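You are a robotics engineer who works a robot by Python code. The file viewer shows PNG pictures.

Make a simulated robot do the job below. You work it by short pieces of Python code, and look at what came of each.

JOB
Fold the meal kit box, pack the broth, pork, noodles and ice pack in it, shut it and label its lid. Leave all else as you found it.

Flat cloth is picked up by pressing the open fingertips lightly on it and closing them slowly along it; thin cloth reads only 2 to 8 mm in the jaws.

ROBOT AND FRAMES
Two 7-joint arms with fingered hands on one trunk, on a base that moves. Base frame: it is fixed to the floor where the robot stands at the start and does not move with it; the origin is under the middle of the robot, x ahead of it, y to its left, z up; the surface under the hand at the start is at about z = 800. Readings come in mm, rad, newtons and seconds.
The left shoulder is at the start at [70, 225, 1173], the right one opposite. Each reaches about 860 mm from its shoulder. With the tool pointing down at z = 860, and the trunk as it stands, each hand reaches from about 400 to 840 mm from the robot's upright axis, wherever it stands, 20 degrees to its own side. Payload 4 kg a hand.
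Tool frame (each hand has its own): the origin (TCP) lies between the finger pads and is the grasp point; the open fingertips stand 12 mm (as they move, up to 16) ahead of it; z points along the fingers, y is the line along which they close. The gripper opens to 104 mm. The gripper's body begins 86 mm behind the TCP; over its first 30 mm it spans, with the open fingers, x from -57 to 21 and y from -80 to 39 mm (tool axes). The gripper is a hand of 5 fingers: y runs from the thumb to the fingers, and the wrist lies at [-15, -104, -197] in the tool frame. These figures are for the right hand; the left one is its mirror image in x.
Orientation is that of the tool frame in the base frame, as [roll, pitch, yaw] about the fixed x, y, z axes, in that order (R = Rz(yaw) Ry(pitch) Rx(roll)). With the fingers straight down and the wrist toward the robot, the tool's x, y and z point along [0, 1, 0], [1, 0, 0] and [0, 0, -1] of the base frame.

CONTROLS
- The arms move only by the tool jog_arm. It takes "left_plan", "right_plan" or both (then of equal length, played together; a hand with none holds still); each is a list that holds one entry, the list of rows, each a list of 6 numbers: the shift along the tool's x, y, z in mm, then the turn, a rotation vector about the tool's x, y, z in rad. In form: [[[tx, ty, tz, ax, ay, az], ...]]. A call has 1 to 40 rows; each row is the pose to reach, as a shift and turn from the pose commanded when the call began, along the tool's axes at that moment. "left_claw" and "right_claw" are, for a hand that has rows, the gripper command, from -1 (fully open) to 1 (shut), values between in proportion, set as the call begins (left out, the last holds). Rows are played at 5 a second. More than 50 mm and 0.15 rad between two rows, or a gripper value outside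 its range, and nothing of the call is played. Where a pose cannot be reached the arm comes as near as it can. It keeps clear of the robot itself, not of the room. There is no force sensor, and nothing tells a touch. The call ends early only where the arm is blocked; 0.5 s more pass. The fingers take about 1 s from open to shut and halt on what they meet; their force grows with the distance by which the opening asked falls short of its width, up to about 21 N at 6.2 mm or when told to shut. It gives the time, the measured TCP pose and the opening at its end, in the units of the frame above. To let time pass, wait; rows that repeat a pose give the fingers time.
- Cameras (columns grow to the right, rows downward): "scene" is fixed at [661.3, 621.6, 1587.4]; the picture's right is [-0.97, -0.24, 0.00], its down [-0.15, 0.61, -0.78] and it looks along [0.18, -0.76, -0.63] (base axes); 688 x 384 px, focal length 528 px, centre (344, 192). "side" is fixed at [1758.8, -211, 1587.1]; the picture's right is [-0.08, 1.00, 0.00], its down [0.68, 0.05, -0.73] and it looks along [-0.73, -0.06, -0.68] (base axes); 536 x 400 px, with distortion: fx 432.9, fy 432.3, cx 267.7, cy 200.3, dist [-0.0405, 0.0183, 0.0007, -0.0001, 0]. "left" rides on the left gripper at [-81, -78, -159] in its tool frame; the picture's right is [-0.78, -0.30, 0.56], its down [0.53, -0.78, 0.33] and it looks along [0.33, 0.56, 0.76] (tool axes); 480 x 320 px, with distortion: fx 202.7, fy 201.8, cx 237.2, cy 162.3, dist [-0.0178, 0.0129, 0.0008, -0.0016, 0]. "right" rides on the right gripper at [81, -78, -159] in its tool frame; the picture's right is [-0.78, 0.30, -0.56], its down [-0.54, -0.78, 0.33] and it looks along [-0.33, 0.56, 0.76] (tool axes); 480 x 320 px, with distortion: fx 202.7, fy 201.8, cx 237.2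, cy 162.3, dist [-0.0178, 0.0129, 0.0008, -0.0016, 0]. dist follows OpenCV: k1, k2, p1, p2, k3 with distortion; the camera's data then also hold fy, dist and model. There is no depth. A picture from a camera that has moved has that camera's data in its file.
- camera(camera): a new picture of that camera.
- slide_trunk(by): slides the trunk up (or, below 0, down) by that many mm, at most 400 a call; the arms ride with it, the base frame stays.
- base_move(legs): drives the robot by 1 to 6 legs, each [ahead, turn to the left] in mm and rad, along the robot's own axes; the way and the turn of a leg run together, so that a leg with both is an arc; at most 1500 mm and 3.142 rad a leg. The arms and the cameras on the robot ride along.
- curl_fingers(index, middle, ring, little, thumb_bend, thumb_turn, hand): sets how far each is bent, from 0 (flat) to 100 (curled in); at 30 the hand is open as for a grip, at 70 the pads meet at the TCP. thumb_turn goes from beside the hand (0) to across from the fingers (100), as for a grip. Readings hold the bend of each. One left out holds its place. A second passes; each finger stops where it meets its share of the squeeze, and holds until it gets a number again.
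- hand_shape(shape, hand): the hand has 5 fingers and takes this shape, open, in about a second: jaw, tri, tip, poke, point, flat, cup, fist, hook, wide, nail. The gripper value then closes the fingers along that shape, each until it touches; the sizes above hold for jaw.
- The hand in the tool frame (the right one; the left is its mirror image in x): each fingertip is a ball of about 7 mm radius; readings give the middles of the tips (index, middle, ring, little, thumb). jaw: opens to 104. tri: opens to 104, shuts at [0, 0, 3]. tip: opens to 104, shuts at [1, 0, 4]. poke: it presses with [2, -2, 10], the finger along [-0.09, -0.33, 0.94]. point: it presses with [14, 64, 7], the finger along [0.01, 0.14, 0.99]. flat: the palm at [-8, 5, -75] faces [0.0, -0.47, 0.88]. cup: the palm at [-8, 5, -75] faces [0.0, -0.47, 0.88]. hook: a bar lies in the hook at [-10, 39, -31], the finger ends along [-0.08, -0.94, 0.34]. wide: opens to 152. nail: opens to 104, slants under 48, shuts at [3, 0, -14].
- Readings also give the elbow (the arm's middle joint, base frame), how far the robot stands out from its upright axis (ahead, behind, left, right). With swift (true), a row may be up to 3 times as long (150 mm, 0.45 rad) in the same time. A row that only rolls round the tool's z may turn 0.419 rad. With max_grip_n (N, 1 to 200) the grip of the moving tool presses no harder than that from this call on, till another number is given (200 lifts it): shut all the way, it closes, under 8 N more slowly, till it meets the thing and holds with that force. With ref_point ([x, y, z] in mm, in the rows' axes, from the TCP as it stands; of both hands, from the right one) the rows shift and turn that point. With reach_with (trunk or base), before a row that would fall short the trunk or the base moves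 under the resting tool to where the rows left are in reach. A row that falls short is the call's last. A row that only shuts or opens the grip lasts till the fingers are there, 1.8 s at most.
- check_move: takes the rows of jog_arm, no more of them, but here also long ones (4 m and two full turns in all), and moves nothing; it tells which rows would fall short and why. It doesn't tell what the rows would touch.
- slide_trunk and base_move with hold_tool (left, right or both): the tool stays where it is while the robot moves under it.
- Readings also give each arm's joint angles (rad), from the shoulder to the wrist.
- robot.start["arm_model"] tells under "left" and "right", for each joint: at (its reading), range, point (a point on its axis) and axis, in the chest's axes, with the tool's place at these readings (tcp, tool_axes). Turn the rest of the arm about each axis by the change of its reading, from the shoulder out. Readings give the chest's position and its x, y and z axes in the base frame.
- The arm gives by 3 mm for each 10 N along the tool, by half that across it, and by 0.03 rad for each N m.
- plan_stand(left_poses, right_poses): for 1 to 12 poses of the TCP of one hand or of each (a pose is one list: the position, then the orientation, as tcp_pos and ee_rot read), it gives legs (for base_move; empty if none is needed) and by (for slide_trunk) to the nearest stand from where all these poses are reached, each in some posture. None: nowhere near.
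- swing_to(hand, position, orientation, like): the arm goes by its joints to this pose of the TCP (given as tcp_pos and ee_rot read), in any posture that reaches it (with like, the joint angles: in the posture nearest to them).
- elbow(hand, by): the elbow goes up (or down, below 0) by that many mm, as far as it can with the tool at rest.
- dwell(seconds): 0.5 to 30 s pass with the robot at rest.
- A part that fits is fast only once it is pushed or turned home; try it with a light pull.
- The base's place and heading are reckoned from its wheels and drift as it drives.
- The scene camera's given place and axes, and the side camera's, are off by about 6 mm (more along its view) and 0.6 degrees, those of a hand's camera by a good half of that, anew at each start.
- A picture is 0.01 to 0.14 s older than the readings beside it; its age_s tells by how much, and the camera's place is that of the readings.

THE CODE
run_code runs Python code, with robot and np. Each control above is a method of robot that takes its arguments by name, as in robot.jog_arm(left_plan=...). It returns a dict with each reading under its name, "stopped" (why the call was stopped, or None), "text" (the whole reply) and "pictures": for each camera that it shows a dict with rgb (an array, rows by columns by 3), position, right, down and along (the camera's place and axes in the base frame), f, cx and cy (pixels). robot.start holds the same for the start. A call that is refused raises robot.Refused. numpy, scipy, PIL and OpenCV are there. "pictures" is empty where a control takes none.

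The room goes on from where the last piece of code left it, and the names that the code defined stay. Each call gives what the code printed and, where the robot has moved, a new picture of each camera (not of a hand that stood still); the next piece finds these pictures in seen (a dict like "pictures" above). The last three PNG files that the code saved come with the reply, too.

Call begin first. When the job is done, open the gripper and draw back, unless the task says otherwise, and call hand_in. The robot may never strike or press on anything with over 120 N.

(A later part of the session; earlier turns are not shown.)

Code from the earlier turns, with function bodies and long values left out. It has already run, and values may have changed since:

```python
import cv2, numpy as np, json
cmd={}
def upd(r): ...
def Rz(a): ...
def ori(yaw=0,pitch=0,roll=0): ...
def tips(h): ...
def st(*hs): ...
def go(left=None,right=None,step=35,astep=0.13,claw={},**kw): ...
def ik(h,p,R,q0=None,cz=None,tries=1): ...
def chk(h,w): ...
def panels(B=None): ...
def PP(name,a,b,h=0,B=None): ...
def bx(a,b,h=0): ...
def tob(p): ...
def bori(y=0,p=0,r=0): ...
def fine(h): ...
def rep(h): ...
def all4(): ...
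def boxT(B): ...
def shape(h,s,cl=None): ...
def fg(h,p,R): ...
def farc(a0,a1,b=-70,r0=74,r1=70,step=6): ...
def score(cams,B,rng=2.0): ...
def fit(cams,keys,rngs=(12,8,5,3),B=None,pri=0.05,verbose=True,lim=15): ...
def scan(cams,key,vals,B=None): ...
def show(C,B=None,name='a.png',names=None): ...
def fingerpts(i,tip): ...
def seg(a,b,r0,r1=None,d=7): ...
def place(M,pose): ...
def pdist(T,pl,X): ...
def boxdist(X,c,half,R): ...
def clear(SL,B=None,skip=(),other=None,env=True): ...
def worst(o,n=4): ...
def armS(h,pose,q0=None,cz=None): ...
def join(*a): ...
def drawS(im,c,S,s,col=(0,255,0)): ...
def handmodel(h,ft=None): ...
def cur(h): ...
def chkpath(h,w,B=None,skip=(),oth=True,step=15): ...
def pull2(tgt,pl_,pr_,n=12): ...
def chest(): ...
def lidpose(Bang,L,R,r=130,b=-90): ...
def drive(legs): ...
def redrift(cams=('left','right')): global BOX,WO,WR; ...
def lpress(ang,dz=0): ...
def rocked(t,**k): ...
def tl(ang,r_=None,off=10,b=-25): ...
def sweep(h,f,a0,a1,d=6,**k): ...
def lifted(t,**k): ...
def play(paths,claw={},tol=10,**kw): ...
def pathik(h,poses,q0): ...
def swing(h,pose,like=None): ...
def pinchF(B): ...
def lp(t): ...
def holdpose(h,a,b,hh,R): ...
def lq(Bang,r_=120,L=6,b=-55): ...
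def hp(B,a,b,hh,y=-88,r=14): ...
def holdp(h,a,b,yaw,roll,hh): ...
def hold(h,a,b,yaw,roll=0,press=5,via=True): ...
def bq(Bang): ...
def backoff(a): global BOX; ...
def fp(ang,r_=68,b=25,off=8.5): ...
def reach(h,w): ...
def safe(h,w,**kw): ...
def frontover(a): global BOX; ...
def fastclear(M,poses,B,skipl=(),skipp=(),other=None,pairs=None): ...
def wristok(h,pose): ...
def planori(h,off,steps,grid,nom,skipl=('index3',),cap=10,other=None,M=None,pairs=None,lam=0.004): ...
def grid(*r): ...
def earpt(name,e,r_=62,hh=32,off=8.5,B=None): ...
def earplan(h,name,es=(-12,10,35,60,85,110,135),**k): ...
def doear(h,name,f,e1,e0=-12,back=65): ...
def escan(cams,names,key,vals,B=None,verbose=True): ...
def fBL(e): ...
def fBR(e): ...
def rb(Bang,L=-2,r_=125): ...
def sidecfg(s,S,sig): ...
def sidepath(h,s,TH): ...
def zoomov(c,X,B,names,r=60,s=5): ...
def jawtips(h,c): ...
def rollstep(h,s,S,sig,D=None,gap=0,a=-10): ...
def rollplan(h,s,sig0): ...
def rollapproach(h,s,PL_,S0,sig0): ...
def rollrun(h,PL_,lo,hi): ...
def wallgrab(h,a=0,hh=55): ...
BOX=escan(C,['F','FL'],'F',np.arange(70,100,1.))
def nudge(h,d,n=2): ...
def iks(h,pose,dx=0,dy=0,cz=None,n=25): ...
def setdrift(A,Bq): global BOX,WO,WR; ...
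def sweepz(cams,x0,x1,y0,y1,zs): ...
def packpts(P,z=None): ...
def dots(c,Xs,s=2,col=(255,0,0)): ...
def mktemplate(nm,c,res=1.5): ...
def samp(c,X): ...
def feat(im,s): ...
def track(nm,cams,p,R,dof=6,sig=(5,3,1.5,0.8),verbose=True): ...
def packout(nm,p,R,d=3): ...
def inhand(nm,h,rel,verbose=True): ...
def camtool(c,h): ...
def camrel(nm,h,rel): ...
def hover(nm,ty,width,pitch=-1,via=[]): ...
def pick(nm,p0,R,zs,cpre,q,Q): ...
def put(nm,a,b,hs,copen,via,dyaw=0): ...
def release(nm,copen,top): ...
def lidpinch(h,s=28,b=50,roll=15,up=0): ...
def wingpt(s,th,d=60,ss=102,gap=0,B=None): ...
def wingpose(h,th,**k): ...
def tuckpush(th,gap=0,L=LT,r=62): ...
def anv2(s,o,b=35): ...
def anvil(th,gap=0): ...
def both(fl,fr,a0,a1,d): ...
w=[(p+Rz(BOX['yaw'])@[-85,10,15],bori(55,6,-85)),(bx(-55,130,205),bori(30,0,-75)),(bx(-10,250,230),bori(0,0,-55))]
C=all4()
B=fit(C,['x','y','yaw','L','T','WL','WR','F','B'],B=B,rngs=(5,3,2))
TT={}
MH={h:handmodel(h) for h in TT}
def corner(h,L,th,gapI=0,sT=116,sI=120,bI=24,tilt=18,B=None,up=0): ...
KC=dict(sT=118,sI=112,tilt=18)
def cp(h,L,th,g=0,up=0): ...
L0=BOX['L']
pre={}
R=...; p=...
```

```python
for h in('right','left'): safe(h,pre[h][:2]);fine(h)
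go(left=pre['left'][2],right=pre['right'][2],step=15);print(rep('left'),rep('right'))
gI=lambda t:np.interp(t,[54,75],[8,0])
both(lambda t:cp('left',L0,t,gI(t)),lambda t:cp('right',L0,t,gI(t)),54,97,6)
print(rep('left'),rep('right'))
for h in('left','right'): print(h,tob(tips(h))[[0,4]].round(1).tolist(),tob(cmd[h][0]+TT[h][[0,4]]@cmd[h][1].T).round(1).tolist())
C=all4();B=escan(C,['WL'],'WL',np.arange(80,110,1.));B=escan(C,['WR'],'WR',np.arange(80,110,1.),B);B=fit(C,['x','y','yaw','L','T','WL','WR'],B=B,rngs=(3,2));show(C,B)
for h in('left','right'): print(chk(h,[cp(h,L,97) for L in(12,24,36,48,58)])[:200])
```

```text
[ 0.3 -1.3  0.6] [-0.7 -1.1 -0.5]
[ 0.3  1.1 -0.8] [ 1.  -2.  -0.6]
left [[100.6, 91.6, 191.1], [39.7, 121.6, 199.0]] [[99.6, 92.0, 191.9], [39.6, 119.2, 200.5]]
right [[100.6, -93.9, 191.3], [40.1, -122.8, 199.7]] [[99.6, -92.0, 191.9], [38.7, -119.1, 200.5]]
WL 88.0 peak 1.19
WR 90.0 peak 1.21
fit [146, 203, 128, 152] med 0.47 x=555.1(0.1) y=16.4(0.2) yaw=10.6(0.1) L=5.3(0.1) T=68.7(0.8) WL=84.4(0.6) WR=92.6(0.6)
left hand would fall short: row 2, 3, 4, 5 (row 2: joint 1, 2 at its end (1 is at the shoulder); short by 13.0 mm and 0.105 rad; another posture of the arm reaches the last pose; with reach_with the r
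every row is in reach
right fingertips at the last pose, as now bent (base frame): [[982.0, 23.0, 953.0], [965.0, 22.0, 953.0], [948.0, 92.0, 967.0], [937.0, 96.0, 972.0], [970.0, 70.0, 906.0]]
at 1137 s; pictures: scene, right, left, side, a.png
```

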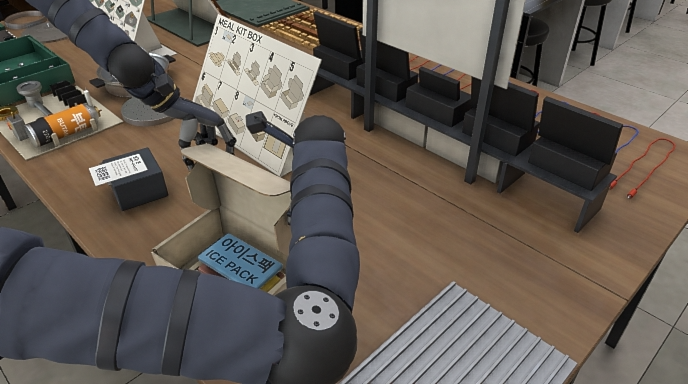

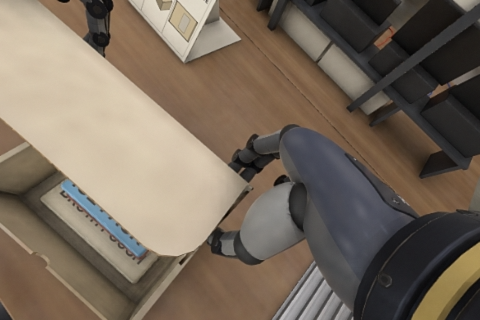

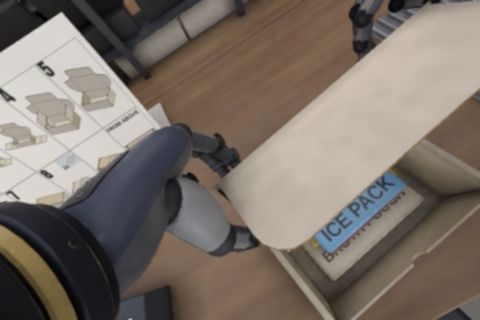

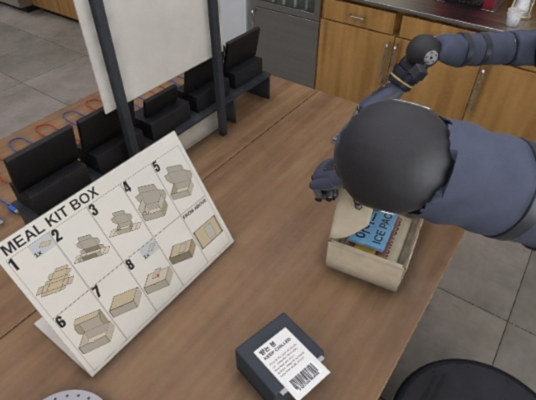

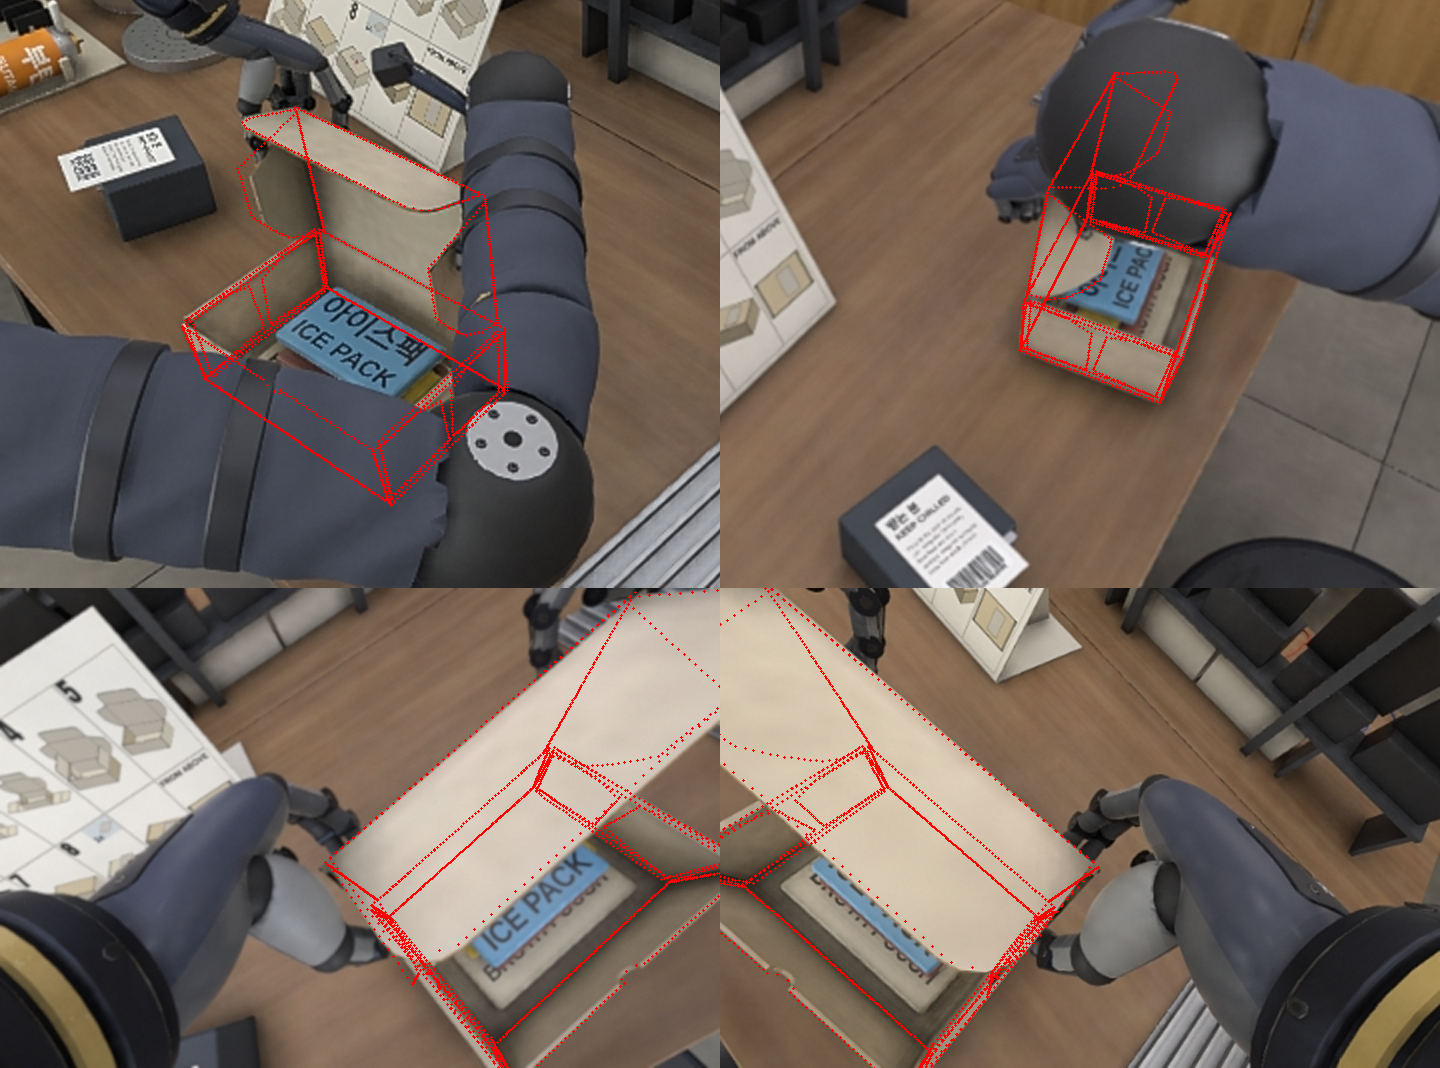

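```python
st()
r=upd(robot.elbow(hand='left',by=-200));print(r['stopped']);st('left')
for h in('left','right'): print(chk(h,[cp(h,L,97) for L in(12,24,36,48,58)])[:200])
```

```text
left p [605.4 140.  999.4] ori [ -7.4  -8.3 -17.1] err [ 0.1  1.1 -0.8] [-0.2  0.2 -0.2] w 51.9 q [-1.15  2.48  0.77  2.02  1.04 -0.58  1.68]
right p [645.1 -79.2 999.4] ori [27.7 -8.8 16.7] err [ 1.4 -1.8 -0.6] [-0.2 -0.1  0.2] w 51.9 q [ 1.19  0.76 -1.29  1.69  1.34 -1.06  0.49]
None
left p [ 603.9  139.2 1001. ] ori [ -7.6  -8.2 -16.8] err [-1.4  0.4  0.8] [ 0.1  0.1 -0.4] w 51.6 q [-1.14  2.48  0.77  2.02  1.04 -0.58  1.67]
left hand would fall short: row 2, 3, 4, 5 (row 2: joint 1, 2 at its end (1 is at the shoulder); short by 13.0 mm and 0.105 rad; another posture of the arm reaches the last pose; with reach_with the r
every row is in reach
right fingertips at the last pose, as now bent (base frame): [[982.0, 23.0, 953.0], [965.0, 22.0, 953.0], [948.0, 92.0, 967.0], [937.0, 96.0, 972.0], [970.0, 70.0, 906.0]]
at 1138 s; pictures: scene, side
```

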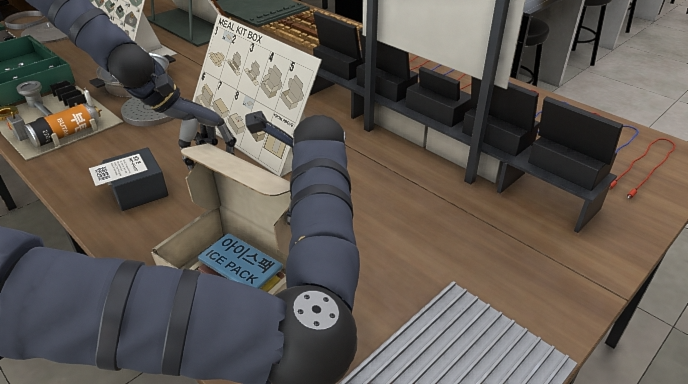

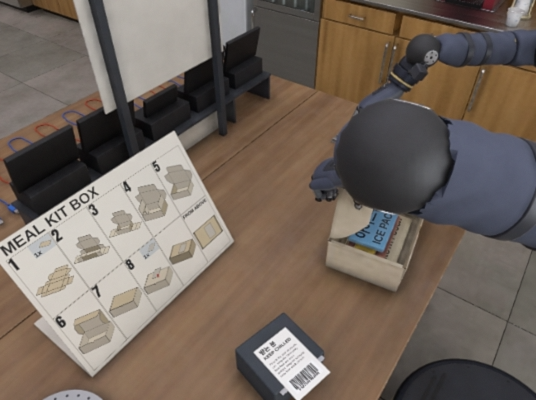

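```python
both(lambda t:cp('left',L0,t,gI(t)),lambda t:cp('right',L0,t,gI(t)),97,54,10)
p,R=pre['left'][0];pf=(np.array([600,360,1120.]),ori(5,0,-15))
safe('left',[pre['left'][1],pre['left'][0],pf],m=0)
e,q,_=ik('left',*pf,q0=[0.7,0.7,-0.5,2.0,0.9,-1.4,0.4]);print(e,q,_)
pf2=(np.array([590,300,1080.]),R)
e,q,_=ik('left',*pf2,q0=q);print(e,q,_)
swing('left',pf,like=ik('left',*pf,q0=q)[1])
```

```text
0.0 [ 0.45  0.96  0.    2.11  1.06 -1.6   0.69] [[ 280.  538. 1114.]
 [ 490.  416. 1307.]]
0.0 [ 0.62  0.81 -0.21  1.9   1.3  -1.71  0.06] [[ 330.  502. 1099.]
 [ 558.  394. 1280.]]
swing None
left p [ 600.6  360.1 1120.5] ori [  4.8   0.  -15. ] err [0. 0. 0.] [0. 0. 0.] w 51.6 q [ 0.46  1.11 -0.1   2.11  1.14 -1.46  0.76]
at 1144 s; pictures: scene, right, left, side
```

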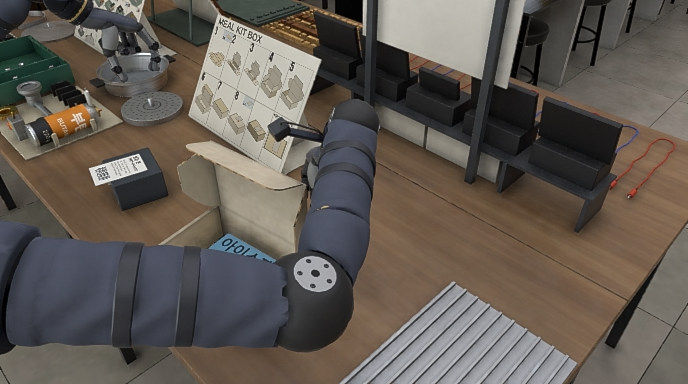

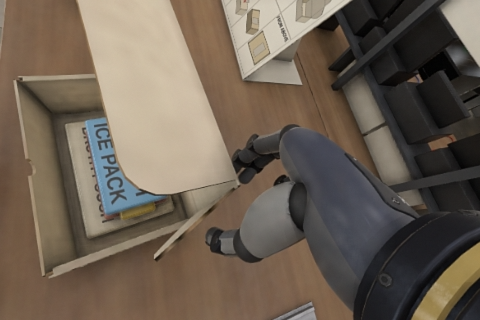

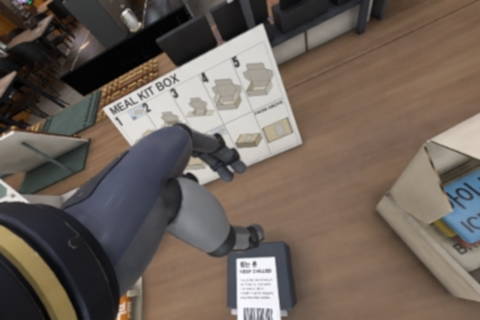

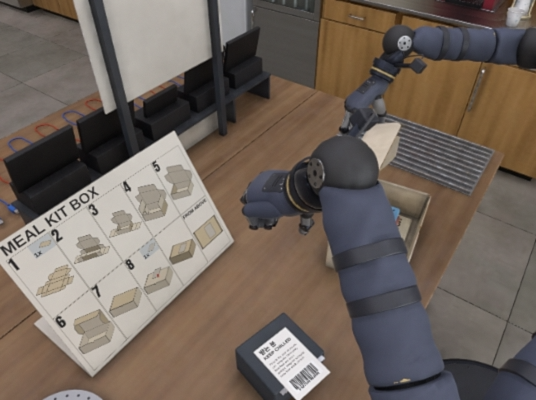

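```python
C=all4();B=fit(C,['x','y','yaw','L','T','WL','WR'],rngs=(4,2));BOX.update({k:B[k] for k in('x','y','yaw','L','T')})
safe('left',pre['left'][:2]);fine('left')
go(left=cp('left',L0,54,8),right=cp('right',L0,54,8),step=15)
both(lambda t:cp('left',L0,t,gI(t)),lambda t:cp('right',L0,t,gI(t)),54,98,6)
print(rep('left'),rep('right'));st()
for h in('left','right'): print(chk(h,[cp(h,L,98) for L in(12,24,36,48,58)])[:200])
```

```text
fit [137, 184, 186, 262] med 0.46 x=554.8(0.1) y=18.9(0.1) yaw=10.3(0.1) L=1.6(0.1) T=71.7(0.6) WL=71.2(1.3) WR=68.8(0.3)
[-1.  -1.4 -1.5] [ 3.3 -1.1 -0.6]
left p [604.9 137.6 998.7] ori [ -6.2  -8.1 -17. ] err [-0.7 -1.6 -1.5] [-0.   0.1  0. ] w 51.8 q [ 0.62  0.56 -0.63  2.02  0.72 -1.56  0.89]
right p [647.7 -76.7 999.4] ori [26.7 -8.8 16.6] err [ 3.4 -0.5 -0.6] [-0.2 -0.2 -0.1] w 52.8 q [ 1.2   0.75 -1.29  1.7   1.33 -1.07  0.52]
every row is in reach
left fingertips at the last pose, as now bent (base frame): [[1154.0, -40.0, 953.0], [1167.0, -52.0, 954.0], [1226.0, -10.0, 966.0], [1238.0, -14.0, 970.0], [1193.0, -12.0, 906.0
every row is in reach
right fingertips at the last pose, as now bent (base frame): [[982.0, 21.0, 953.0], [965.0, 21.0, 953.0], [948.0, 91.0, 967.0], [937.0, 96.0, 971.0], [970.0, 69.0, 906.0]]
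at 1150 s; pictures: scene, right, left, side
```

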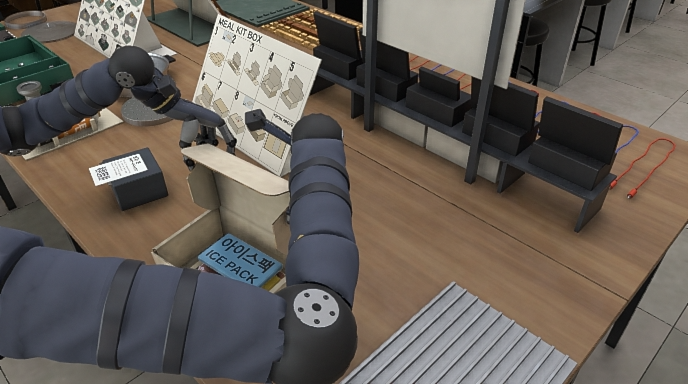

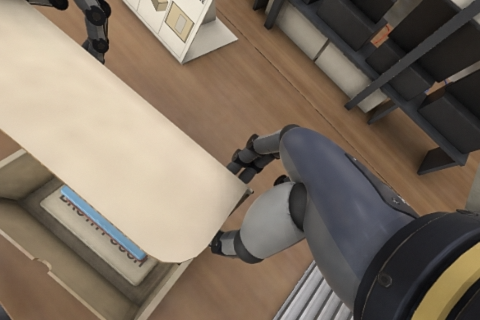

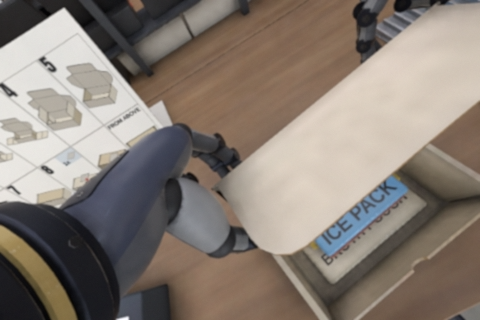

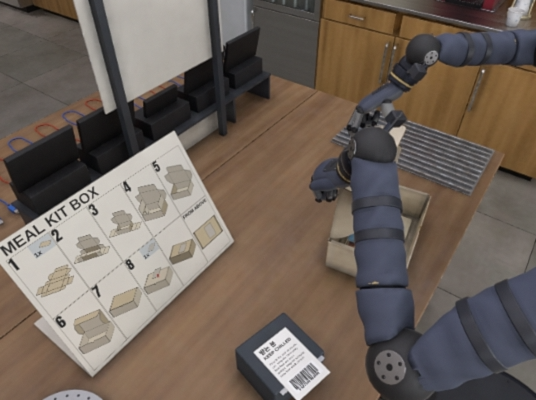

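```python
for a0,a1 in((L0,18),(18,27),(27,36)):
    both(lambda L:cp('left',L,98),lambda L:cp('right',L,98),a0,a1,4.5);print(a1,rep('left'),rep('right'))
    if max(np.linalg.norm(rep(h)) for h in('left','right'))>6.5: break
C=all4();B={**BOX,'L':a1+2,'WL':93,'WR':93};B=escan(C,['L','T'],'L',np.arange(20,50,1.),B);B=fit(C,['x','y','yaw','L','T','WL','WR'],B=B,rngs=(4,2));show(C,B)
```

```text
18 [-0.6 -2.4 -1.4] [-0.4 -2.7 -1. ]
27 [-0.5 -1.9 -0.4] [ 2.1  0.1 -0.7]
36 [-0.5 -3.1  0.5] [ 0.6 -0.4 -0.4]
L 32.0 peak 1.28
fit [195, 286, 119, 110] med 0.58 x=553.9(0.1) y=16.3(0.2) yaw=10.1(0.1) L=30.8(0.1) T=71.7(0.5) WL=88.6(0.8) WR=93.3(0.6)
at 1153 s; pictures: scene, right, left, side, a.png
```

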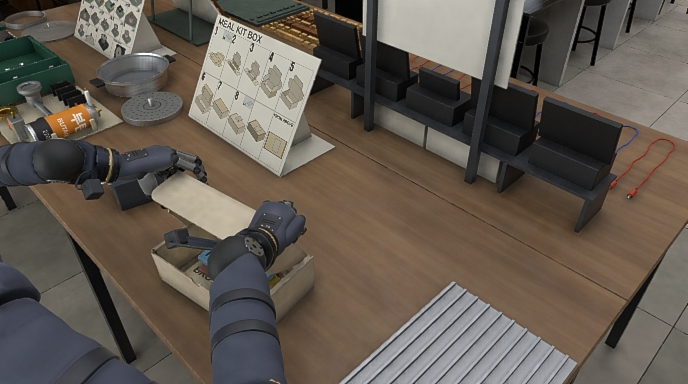

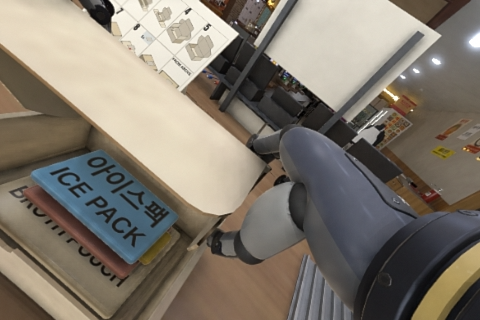

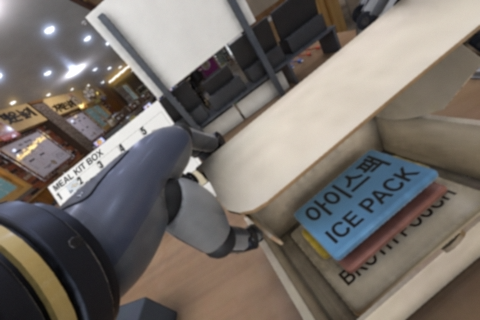

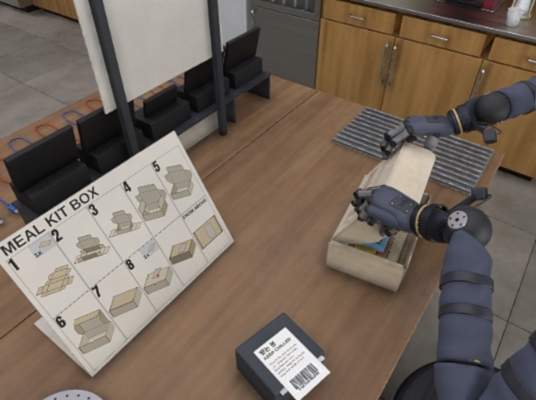

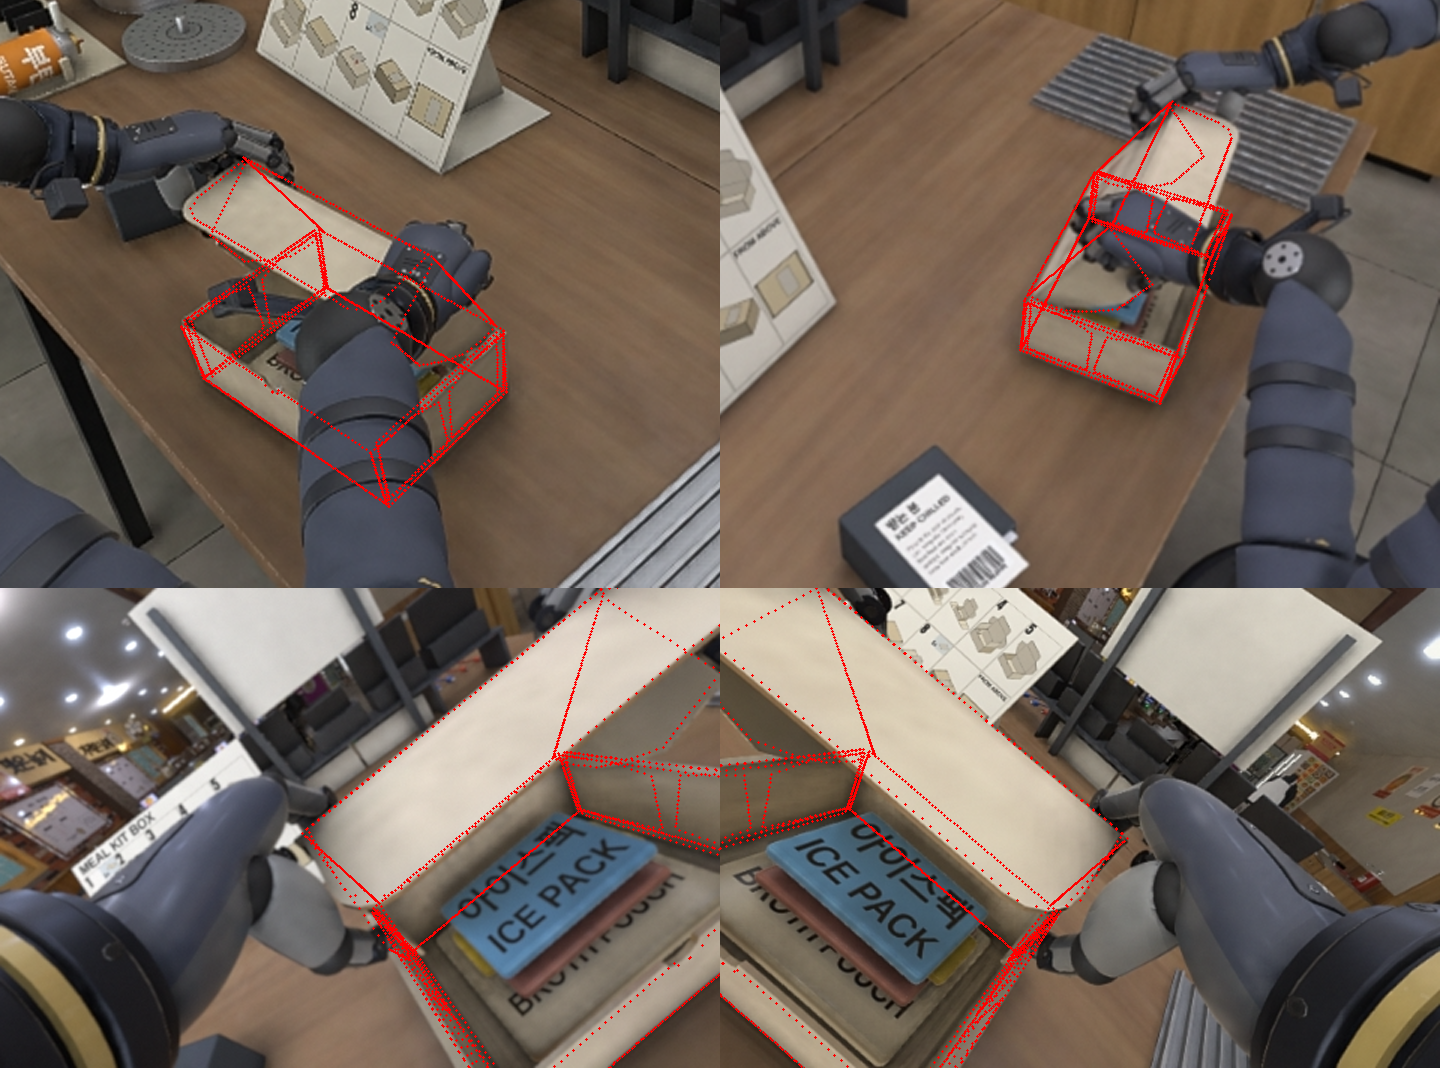

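```python
for a0,a1 in((36,45),(45,53),(53,61)):
    both(lambda L:cp('left',L,98),lambda L:cp('right',L,98),a0,a1,4);print(a1,rep('left'),rep('right'))
    if max(np.linalg.norm(rep(h)) for h in('left','right'))>7: break
C=all4();B={**B,'L':a1-5,'WL':93,'WR':93};B=escan(C,['L','T'],'L',np.arange(35,70,1.),B);B=fit(C,['x','y','yaw','L','T','WL','WR'],B=B,rngs=(4,2));show(C,B);st()
```

```text
45 [-1.4 -1.9  0. ] [ 0.4 -0.6 -0.7]
53 [ 0.1 -0.5 -0.4] [ 1.5 -0.1  0. ]
61 [-0.4 -0.8 -0.8] [ 1.2 -1.8  0.2]
L 56.0 peak 1.1
fit [199, 283, 90, 68] med 0.46 x=551.8(0.2) y=17.2(0.2) yaw=9.2(0.1) L=55.8(0.1) T=59.2(1.0) WL=93.0(20.0) WR=92.4(0.9)
left p [512.  121.3 927.1] ori [-15.3  49.2   5.5] err [-0.2 -0.8 -0.8] [ 0.2 -0.2  0.1] w 52.5 q [-0.12  0.63 -0.97  2.16 -1.26 -0.92  1.47]
right p [552.8 -94.7 927.4] ori [35.4 48.2 -5. ] err [ 1.5 -1.6  0.2] [-0.2  0.1 -0. ] w 52.9 q [-0.23  0.71 -0.45  2.06 -0.95 -0.07  1.4 ]
at 1156 s; pictures: scene, right, left, side, a.png
```

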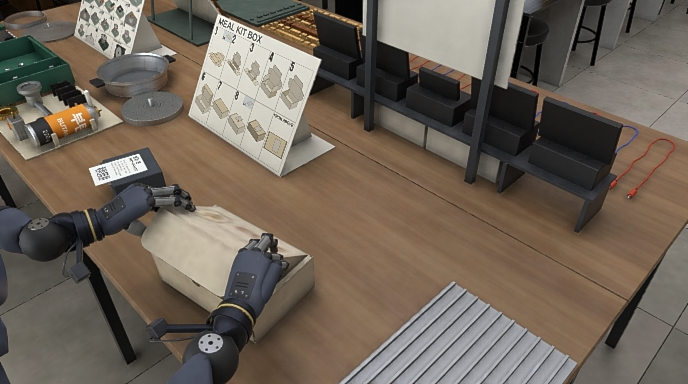

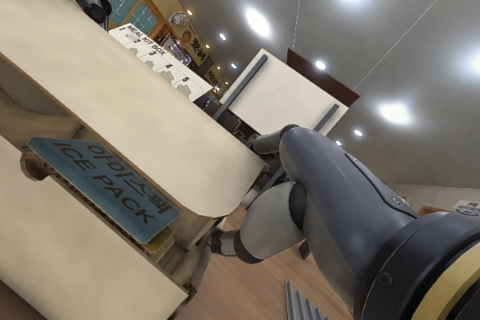

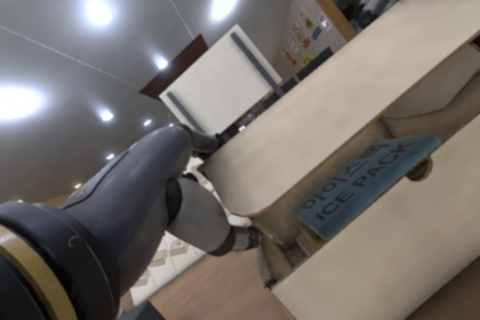

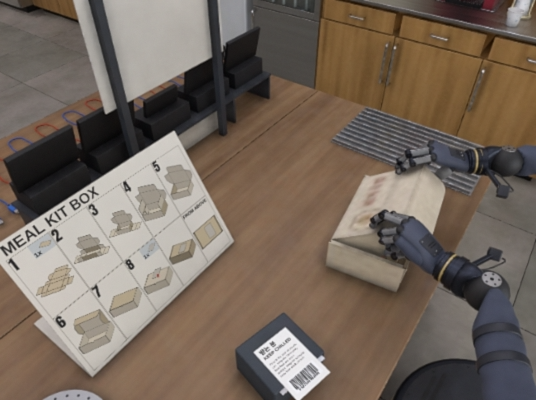

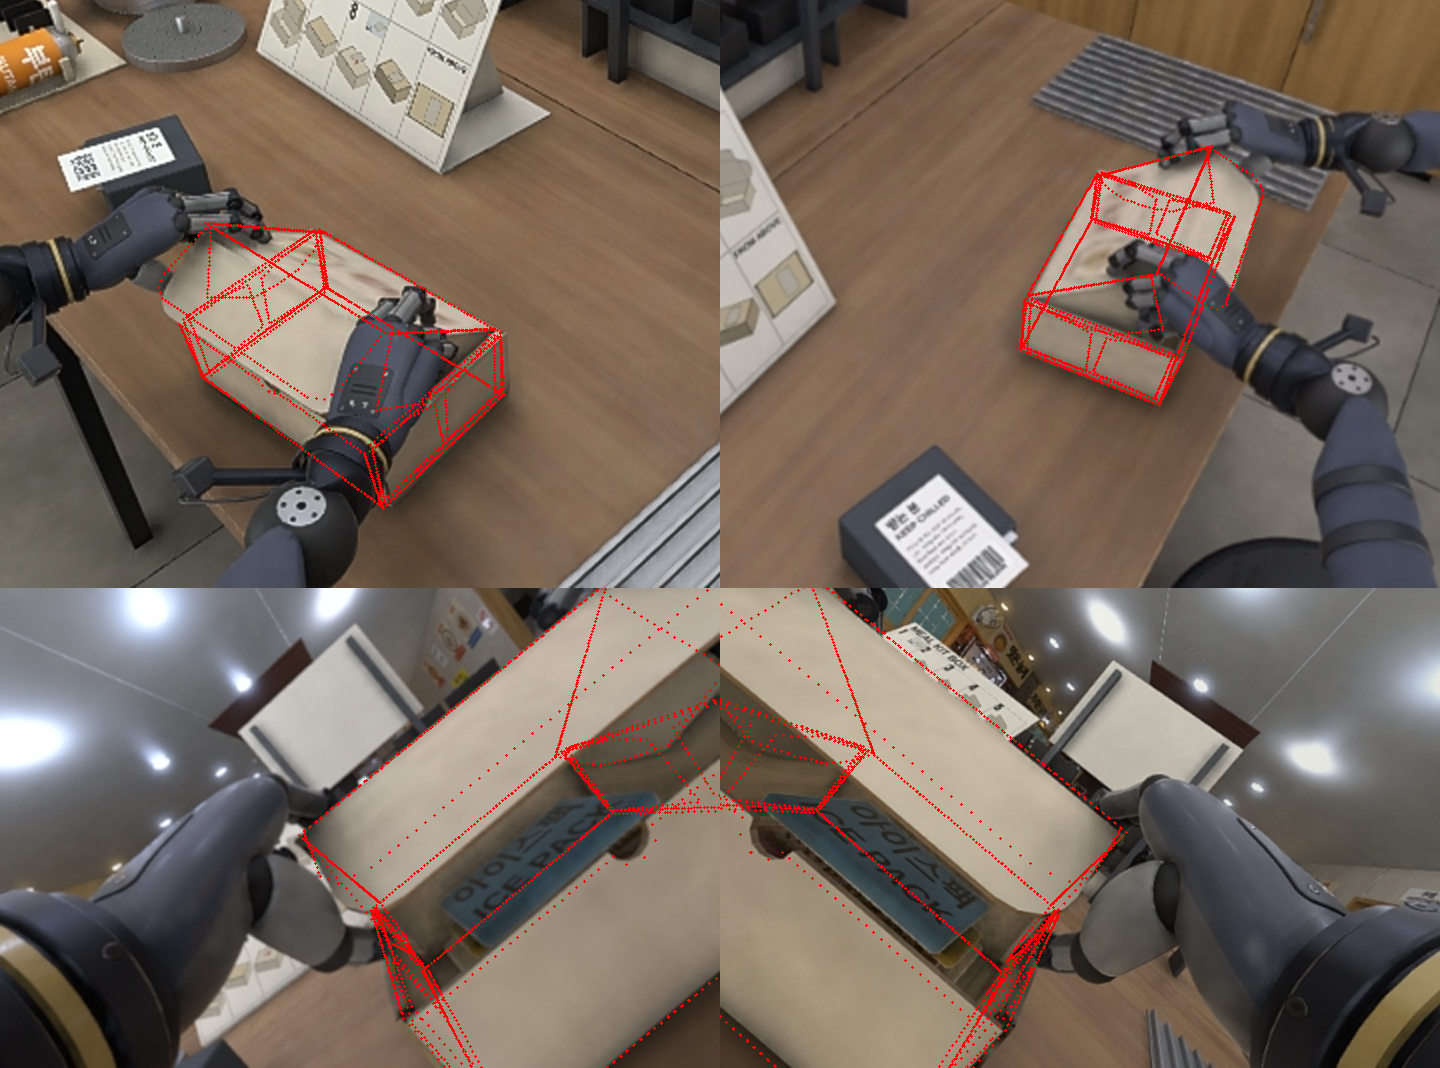

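```python
BOX0=dict(BOX)
def cpo(h,L,th): return corner(h,L,th,0,B=BOX0,**KC)[0]
for h in('left','right'): print(chk(h,[cpo(h,61,t) for t in(85,70,55)])[:120])
both(lambda t:cpo('left',61,t),lambda t:cpo('right',61,t),98,72,7);print(rep('left'),rep('right'))
BOX.update(x=B['x'],y=B['y'],yaw=B['yaw'],L=55.8,T=70,WL=89,WR=89)
p,R=cmd['right'];w=[(p+Rz(BOX['yaw'])@[-8,-15,18],R),(p+Rz(BOX['yaw'])@[-30,-100,50],R)]
safe('right',w,m=0)
shape('right','poke')
C=all4();B=fit(C,['x','y','yaw','L','T','F'],rngs=(4,2));show(C,B);st()
```

```text
every row is in reach
left fingertips at the last pose, as now bent (base frame): [[1155.0, -36.0, 948.0], [1162.0, -49.
every row is in reach
right fingertips at the last pose, as now bent (base frame): [[985.0, 25.0, 948.0], [970.0, 20.0, 
[-0.8 -0.9  0.8] [ 0.4 -1.4 -0.5]
fit [235, 311, 121, 43] med 0.47 x=551.3(0.1) y=17.4(0.3) yaw=9.6(0.1) L=57.1(0.1) T=61.1(0.8) F=86.6(0.4)
left p [514.4 130.7 935.3] ori [-40.6  38.4  28.6] err [-0.1 -1.   0.4] [-0.  -0.2 -0.1] w 51.0 q [ 0.    0.74 -1.02  2.26 -0.95 -0.89  0.99]
right p [ 546.8 -205.2  983.5] ori [ 60.4  37.3 -28.3] err [ 3.4 -0.2 -0.9] [-0.4 -0.  -0.1] w 0.0 q [-0.43  1.08 -0.07  2.15 -0.96  0.14  1.44]
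at 1160 s; pictures: scene, right, left, side, a.png
```

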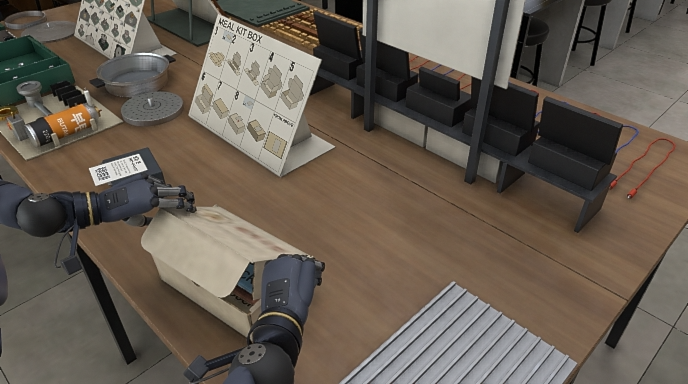

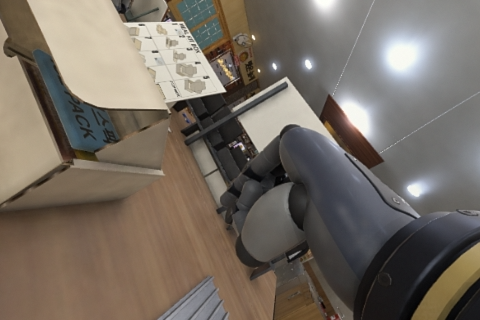

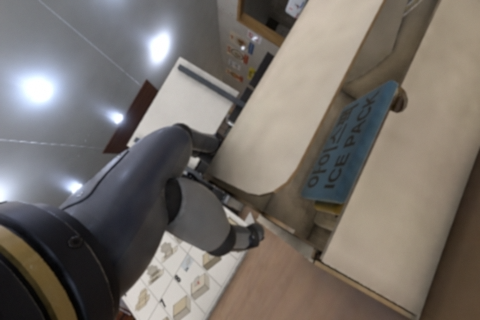

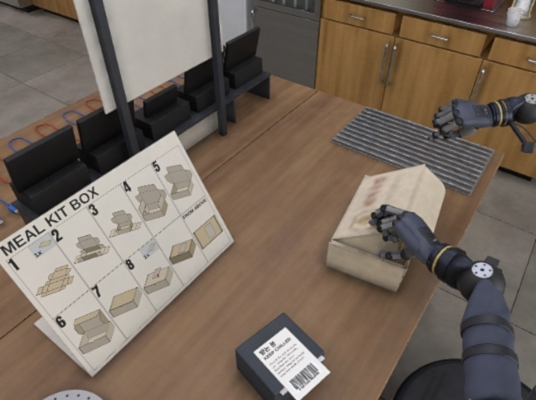

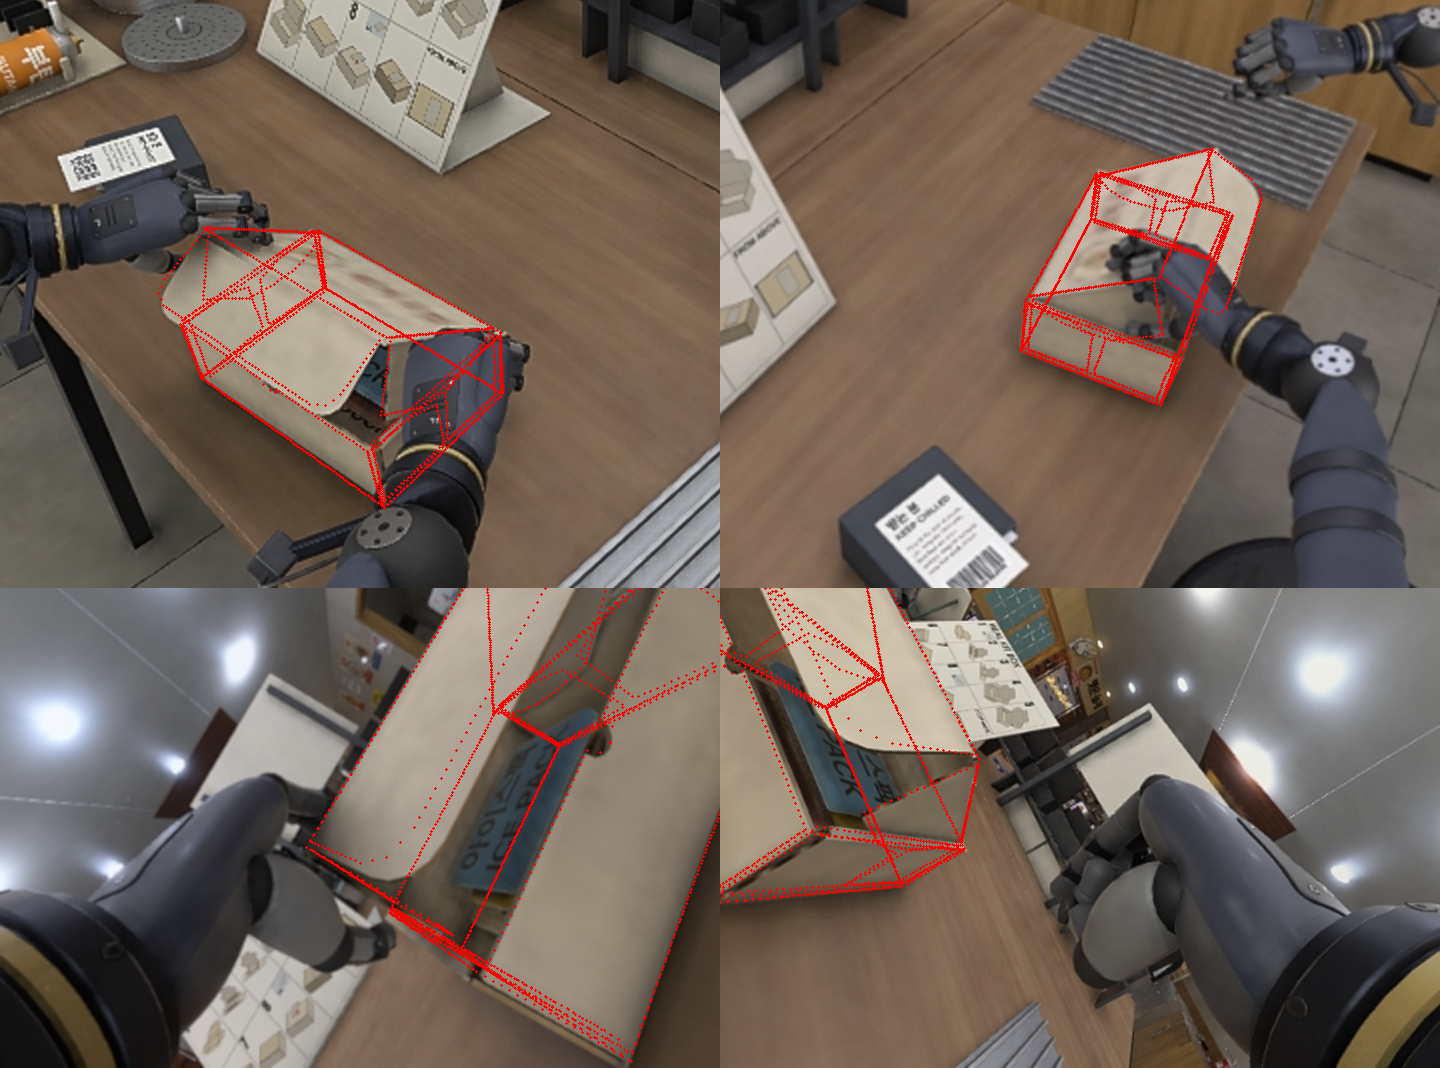

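```python
BOX.update(x=B['x'],y=B['y'],yaw=B['yaw'],L=57,T=69,F=85.5)
MR=handmodel('right');ML=handmodel('left')
def tp(T,L,r=58,gap=0,o=(35,42,0),b=-10):
    B_={**BOX,'L':L,'T':T};return fg('right',PP('T',321+r,b,-8.5-gap,B_),bori(*o))
for T,L,r in((60,57,58),(80,57,58),(102,57,58),(103,64,56),(103,71,47)):
    B_={**BOX,'L':L,'T':max(T,69)};pl=cpo('left',L+4,72 if L==57 else 55);Al=place(ML,pl);pose=tp(T,L,r)
    e,q,A=armS('right',pose)
    print(T,L,tob(pose[0]).round(),tob(PP('T',397,0,0,B_)).round(),'R',e,q,worst(clear(join(place(MR,pose),A),B_,(('index3','T'),),Al),3),'| L',worst(clear(Al,B_,(('index3','L'),)),3))
w0=[(bx(-125,-150,170),bori(40,42,-10)),(bx(-145,-30,145),bori(35,42,0)),tp(60,57)]
print(chk('right',w0+[tp(80,57),tp(102,57),tp(103,64,56),tp(103,71,47)])[:300]);print(worst(chkpath('right',w0),3))
print(chk('left',[cpo('left',61,55),cpo('left',68,55),cpo('left',76,55)])[:200])
```

```text
60 57 [-99. -13. 160.] [-106.    0.  132.] R 0.0 [-0.04  0.93 -0.87  2.35 -0.56 -0.33  1.09] thumb2/T:30 index2/T:30 thumb3/T:30 | L index2/L:-5 index1/L:-4 index1/T:-3
80 57 [-91. -13. 141.] [-96.  -0. 121.] R 0.0 [-0.04  0.9  -0.88  2.28 -0.61 -0.29  1.13] index2/T:20 thumb2/T:24 thumb3/T:24 | L index2/L:-5 index1/L:-4 index1/T:-3
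102 57 [-74. -13. 126.] [-73.  -0. 104.] R 0.0 [ 0.01  0.86 -0.9   2.21 -0.63 -0.26  1.17] ring1/T:11 ring2/T:12 little1/T:13 | L index2/L:-5 index1/L:-4 index1/T:-3
103 64 [-77. -13. 108.] [-73.  -0.  84.] R 0.0 [-0.43  0.3  -0.27  2.15 -2.    0.5   2.13] ring1/T:4 ring2/T:5 ring1/L:6 | L index2/L:-6 index1/L:-5 index1/T:-4
103 71 [-78. -13.  97.] [-73.   0.  65.] R 0.0 [-0.08  0.8  -0.84  2.12 -0.79 -0.17  1.25] ring1/T:-1 ring1/L:-1 ring2/T:-1 | L index2/L:-6 index1/L:-6 index1/T:-4
every row is in reach
right fingertips at the last pose, as now bent (base frame): [[1086.0, 69.0, 896.0], [1067.0, 102.0, 930.0], [1050.0, 105.0, 934.0], [1035.0, 108.0, 938.0], [1083.0, 101.0, 926.0]]
index3/T:10 thumb2/T:30 index2/T:30
every row is in reach
left fingertips at the last pose, as now bent (base frame): [[1160.0, -23.0, 922.0], [1168.0, -34.0, 934.0], [1229.0, 5.0, 948.0], [1238.0, 3.0, 958.0], [1218.0, -28.0, 889.0]]
at 1160 s; pictures: scene, side
```

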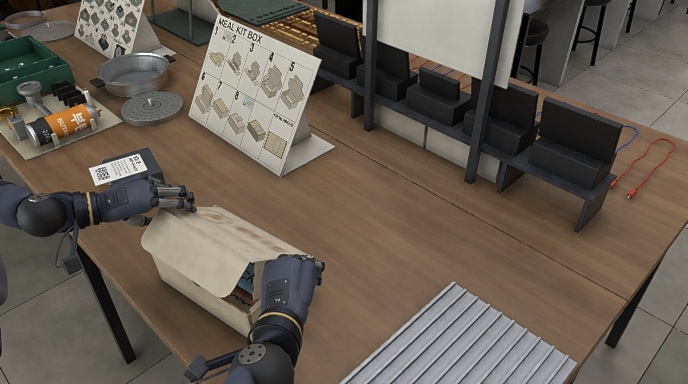

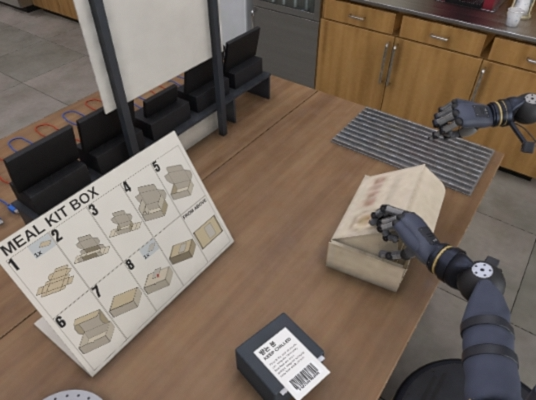

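```python
def tp(T,L,r=58,gap=0,o=(28,56,0),b=-10):
    B_={**BOX,'L':L,'T':T};return fg('right',PP('T',321+r,b,-8.5-gap,B_),bori(*o))
for T,L,r in((102,57,58),(103,64,56),(103,71,47)):
    print(worst(clear(place(MR,tp(T,L,r)),{**BOX,'L':L,'T':T},(('index3','T'),),cur('left')),3))
w0=[(bx(-115,-150,165),bori(40,48,-10)),(bx(-130,-40,160),bori(28,56,0)),tp(60,57)]
t=chk('right',w0+[tp(80,57),tp(102,57),tp(103,64,56),tp(103,71,47)]);print(t[:300])
if t.startswith('every'):
    safe('right',w0);fine('right')
    go(left=cpo('left',61,60),step=8,astep=0.05)
    sweep('right',lambda T:tp(T,57),60,104,d=5);print(rep('right'),rep('left'))
    C=all4();B={**BOX,'T':100};B=escan(C,['T'],'T',np.arange(85,112,1.),B);B=fit(C,['x','y','yaw','L','T'],B=B,rngs=(3,2));show(C,B);st()
```

```text
index2/T:19 ring1/T:22 ring2/T:23
ring1/T:17 index2/T:17 ring2/T:17
index3/F:10 ring1/T:11 ring1/L:12
every row is in reach
right fingertips at the last pose, as now bent (base frame): [[1086.0, 69.0, 896.0], [1070.0, 111.0, 920.0], [1053.0, 117.0, 922.0], [1040.0, 123.0, 924.0], [1086.0, 107.0, 917.0]]
[-0.9 -0.2  1.3] [-1.2 -1.9 -0.2]
T 93.0 peak 1.07
fit [274, 287, 148, 67] med 0.53 x=552.3(0.1) y=16.8(0.2) yaw=9.9(0.1) L=61.5(0.1) T=91.3(1.1)
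left p [515.2 132.5 938.1] ori [-48.1  32.9  35.8] err [-0.9 -2.1 -0.2] [-0.1 -0.3  0.1] w 51.1 q [ 0.06  0.78 -1.05  2.3  -0.84 -0.91  0.81]
right p [480.4  -8.4 927.4] ori [37.5 56.1  0.3] err [-0.9 -0.3  1.3] [0.2 0.1 0.2] w 0.0 q [-0.48  0.33 -0.33  2.08 -1.03  0.26  1.16]
at 1167 s; pictures: scene, right, left, side, a.png
```

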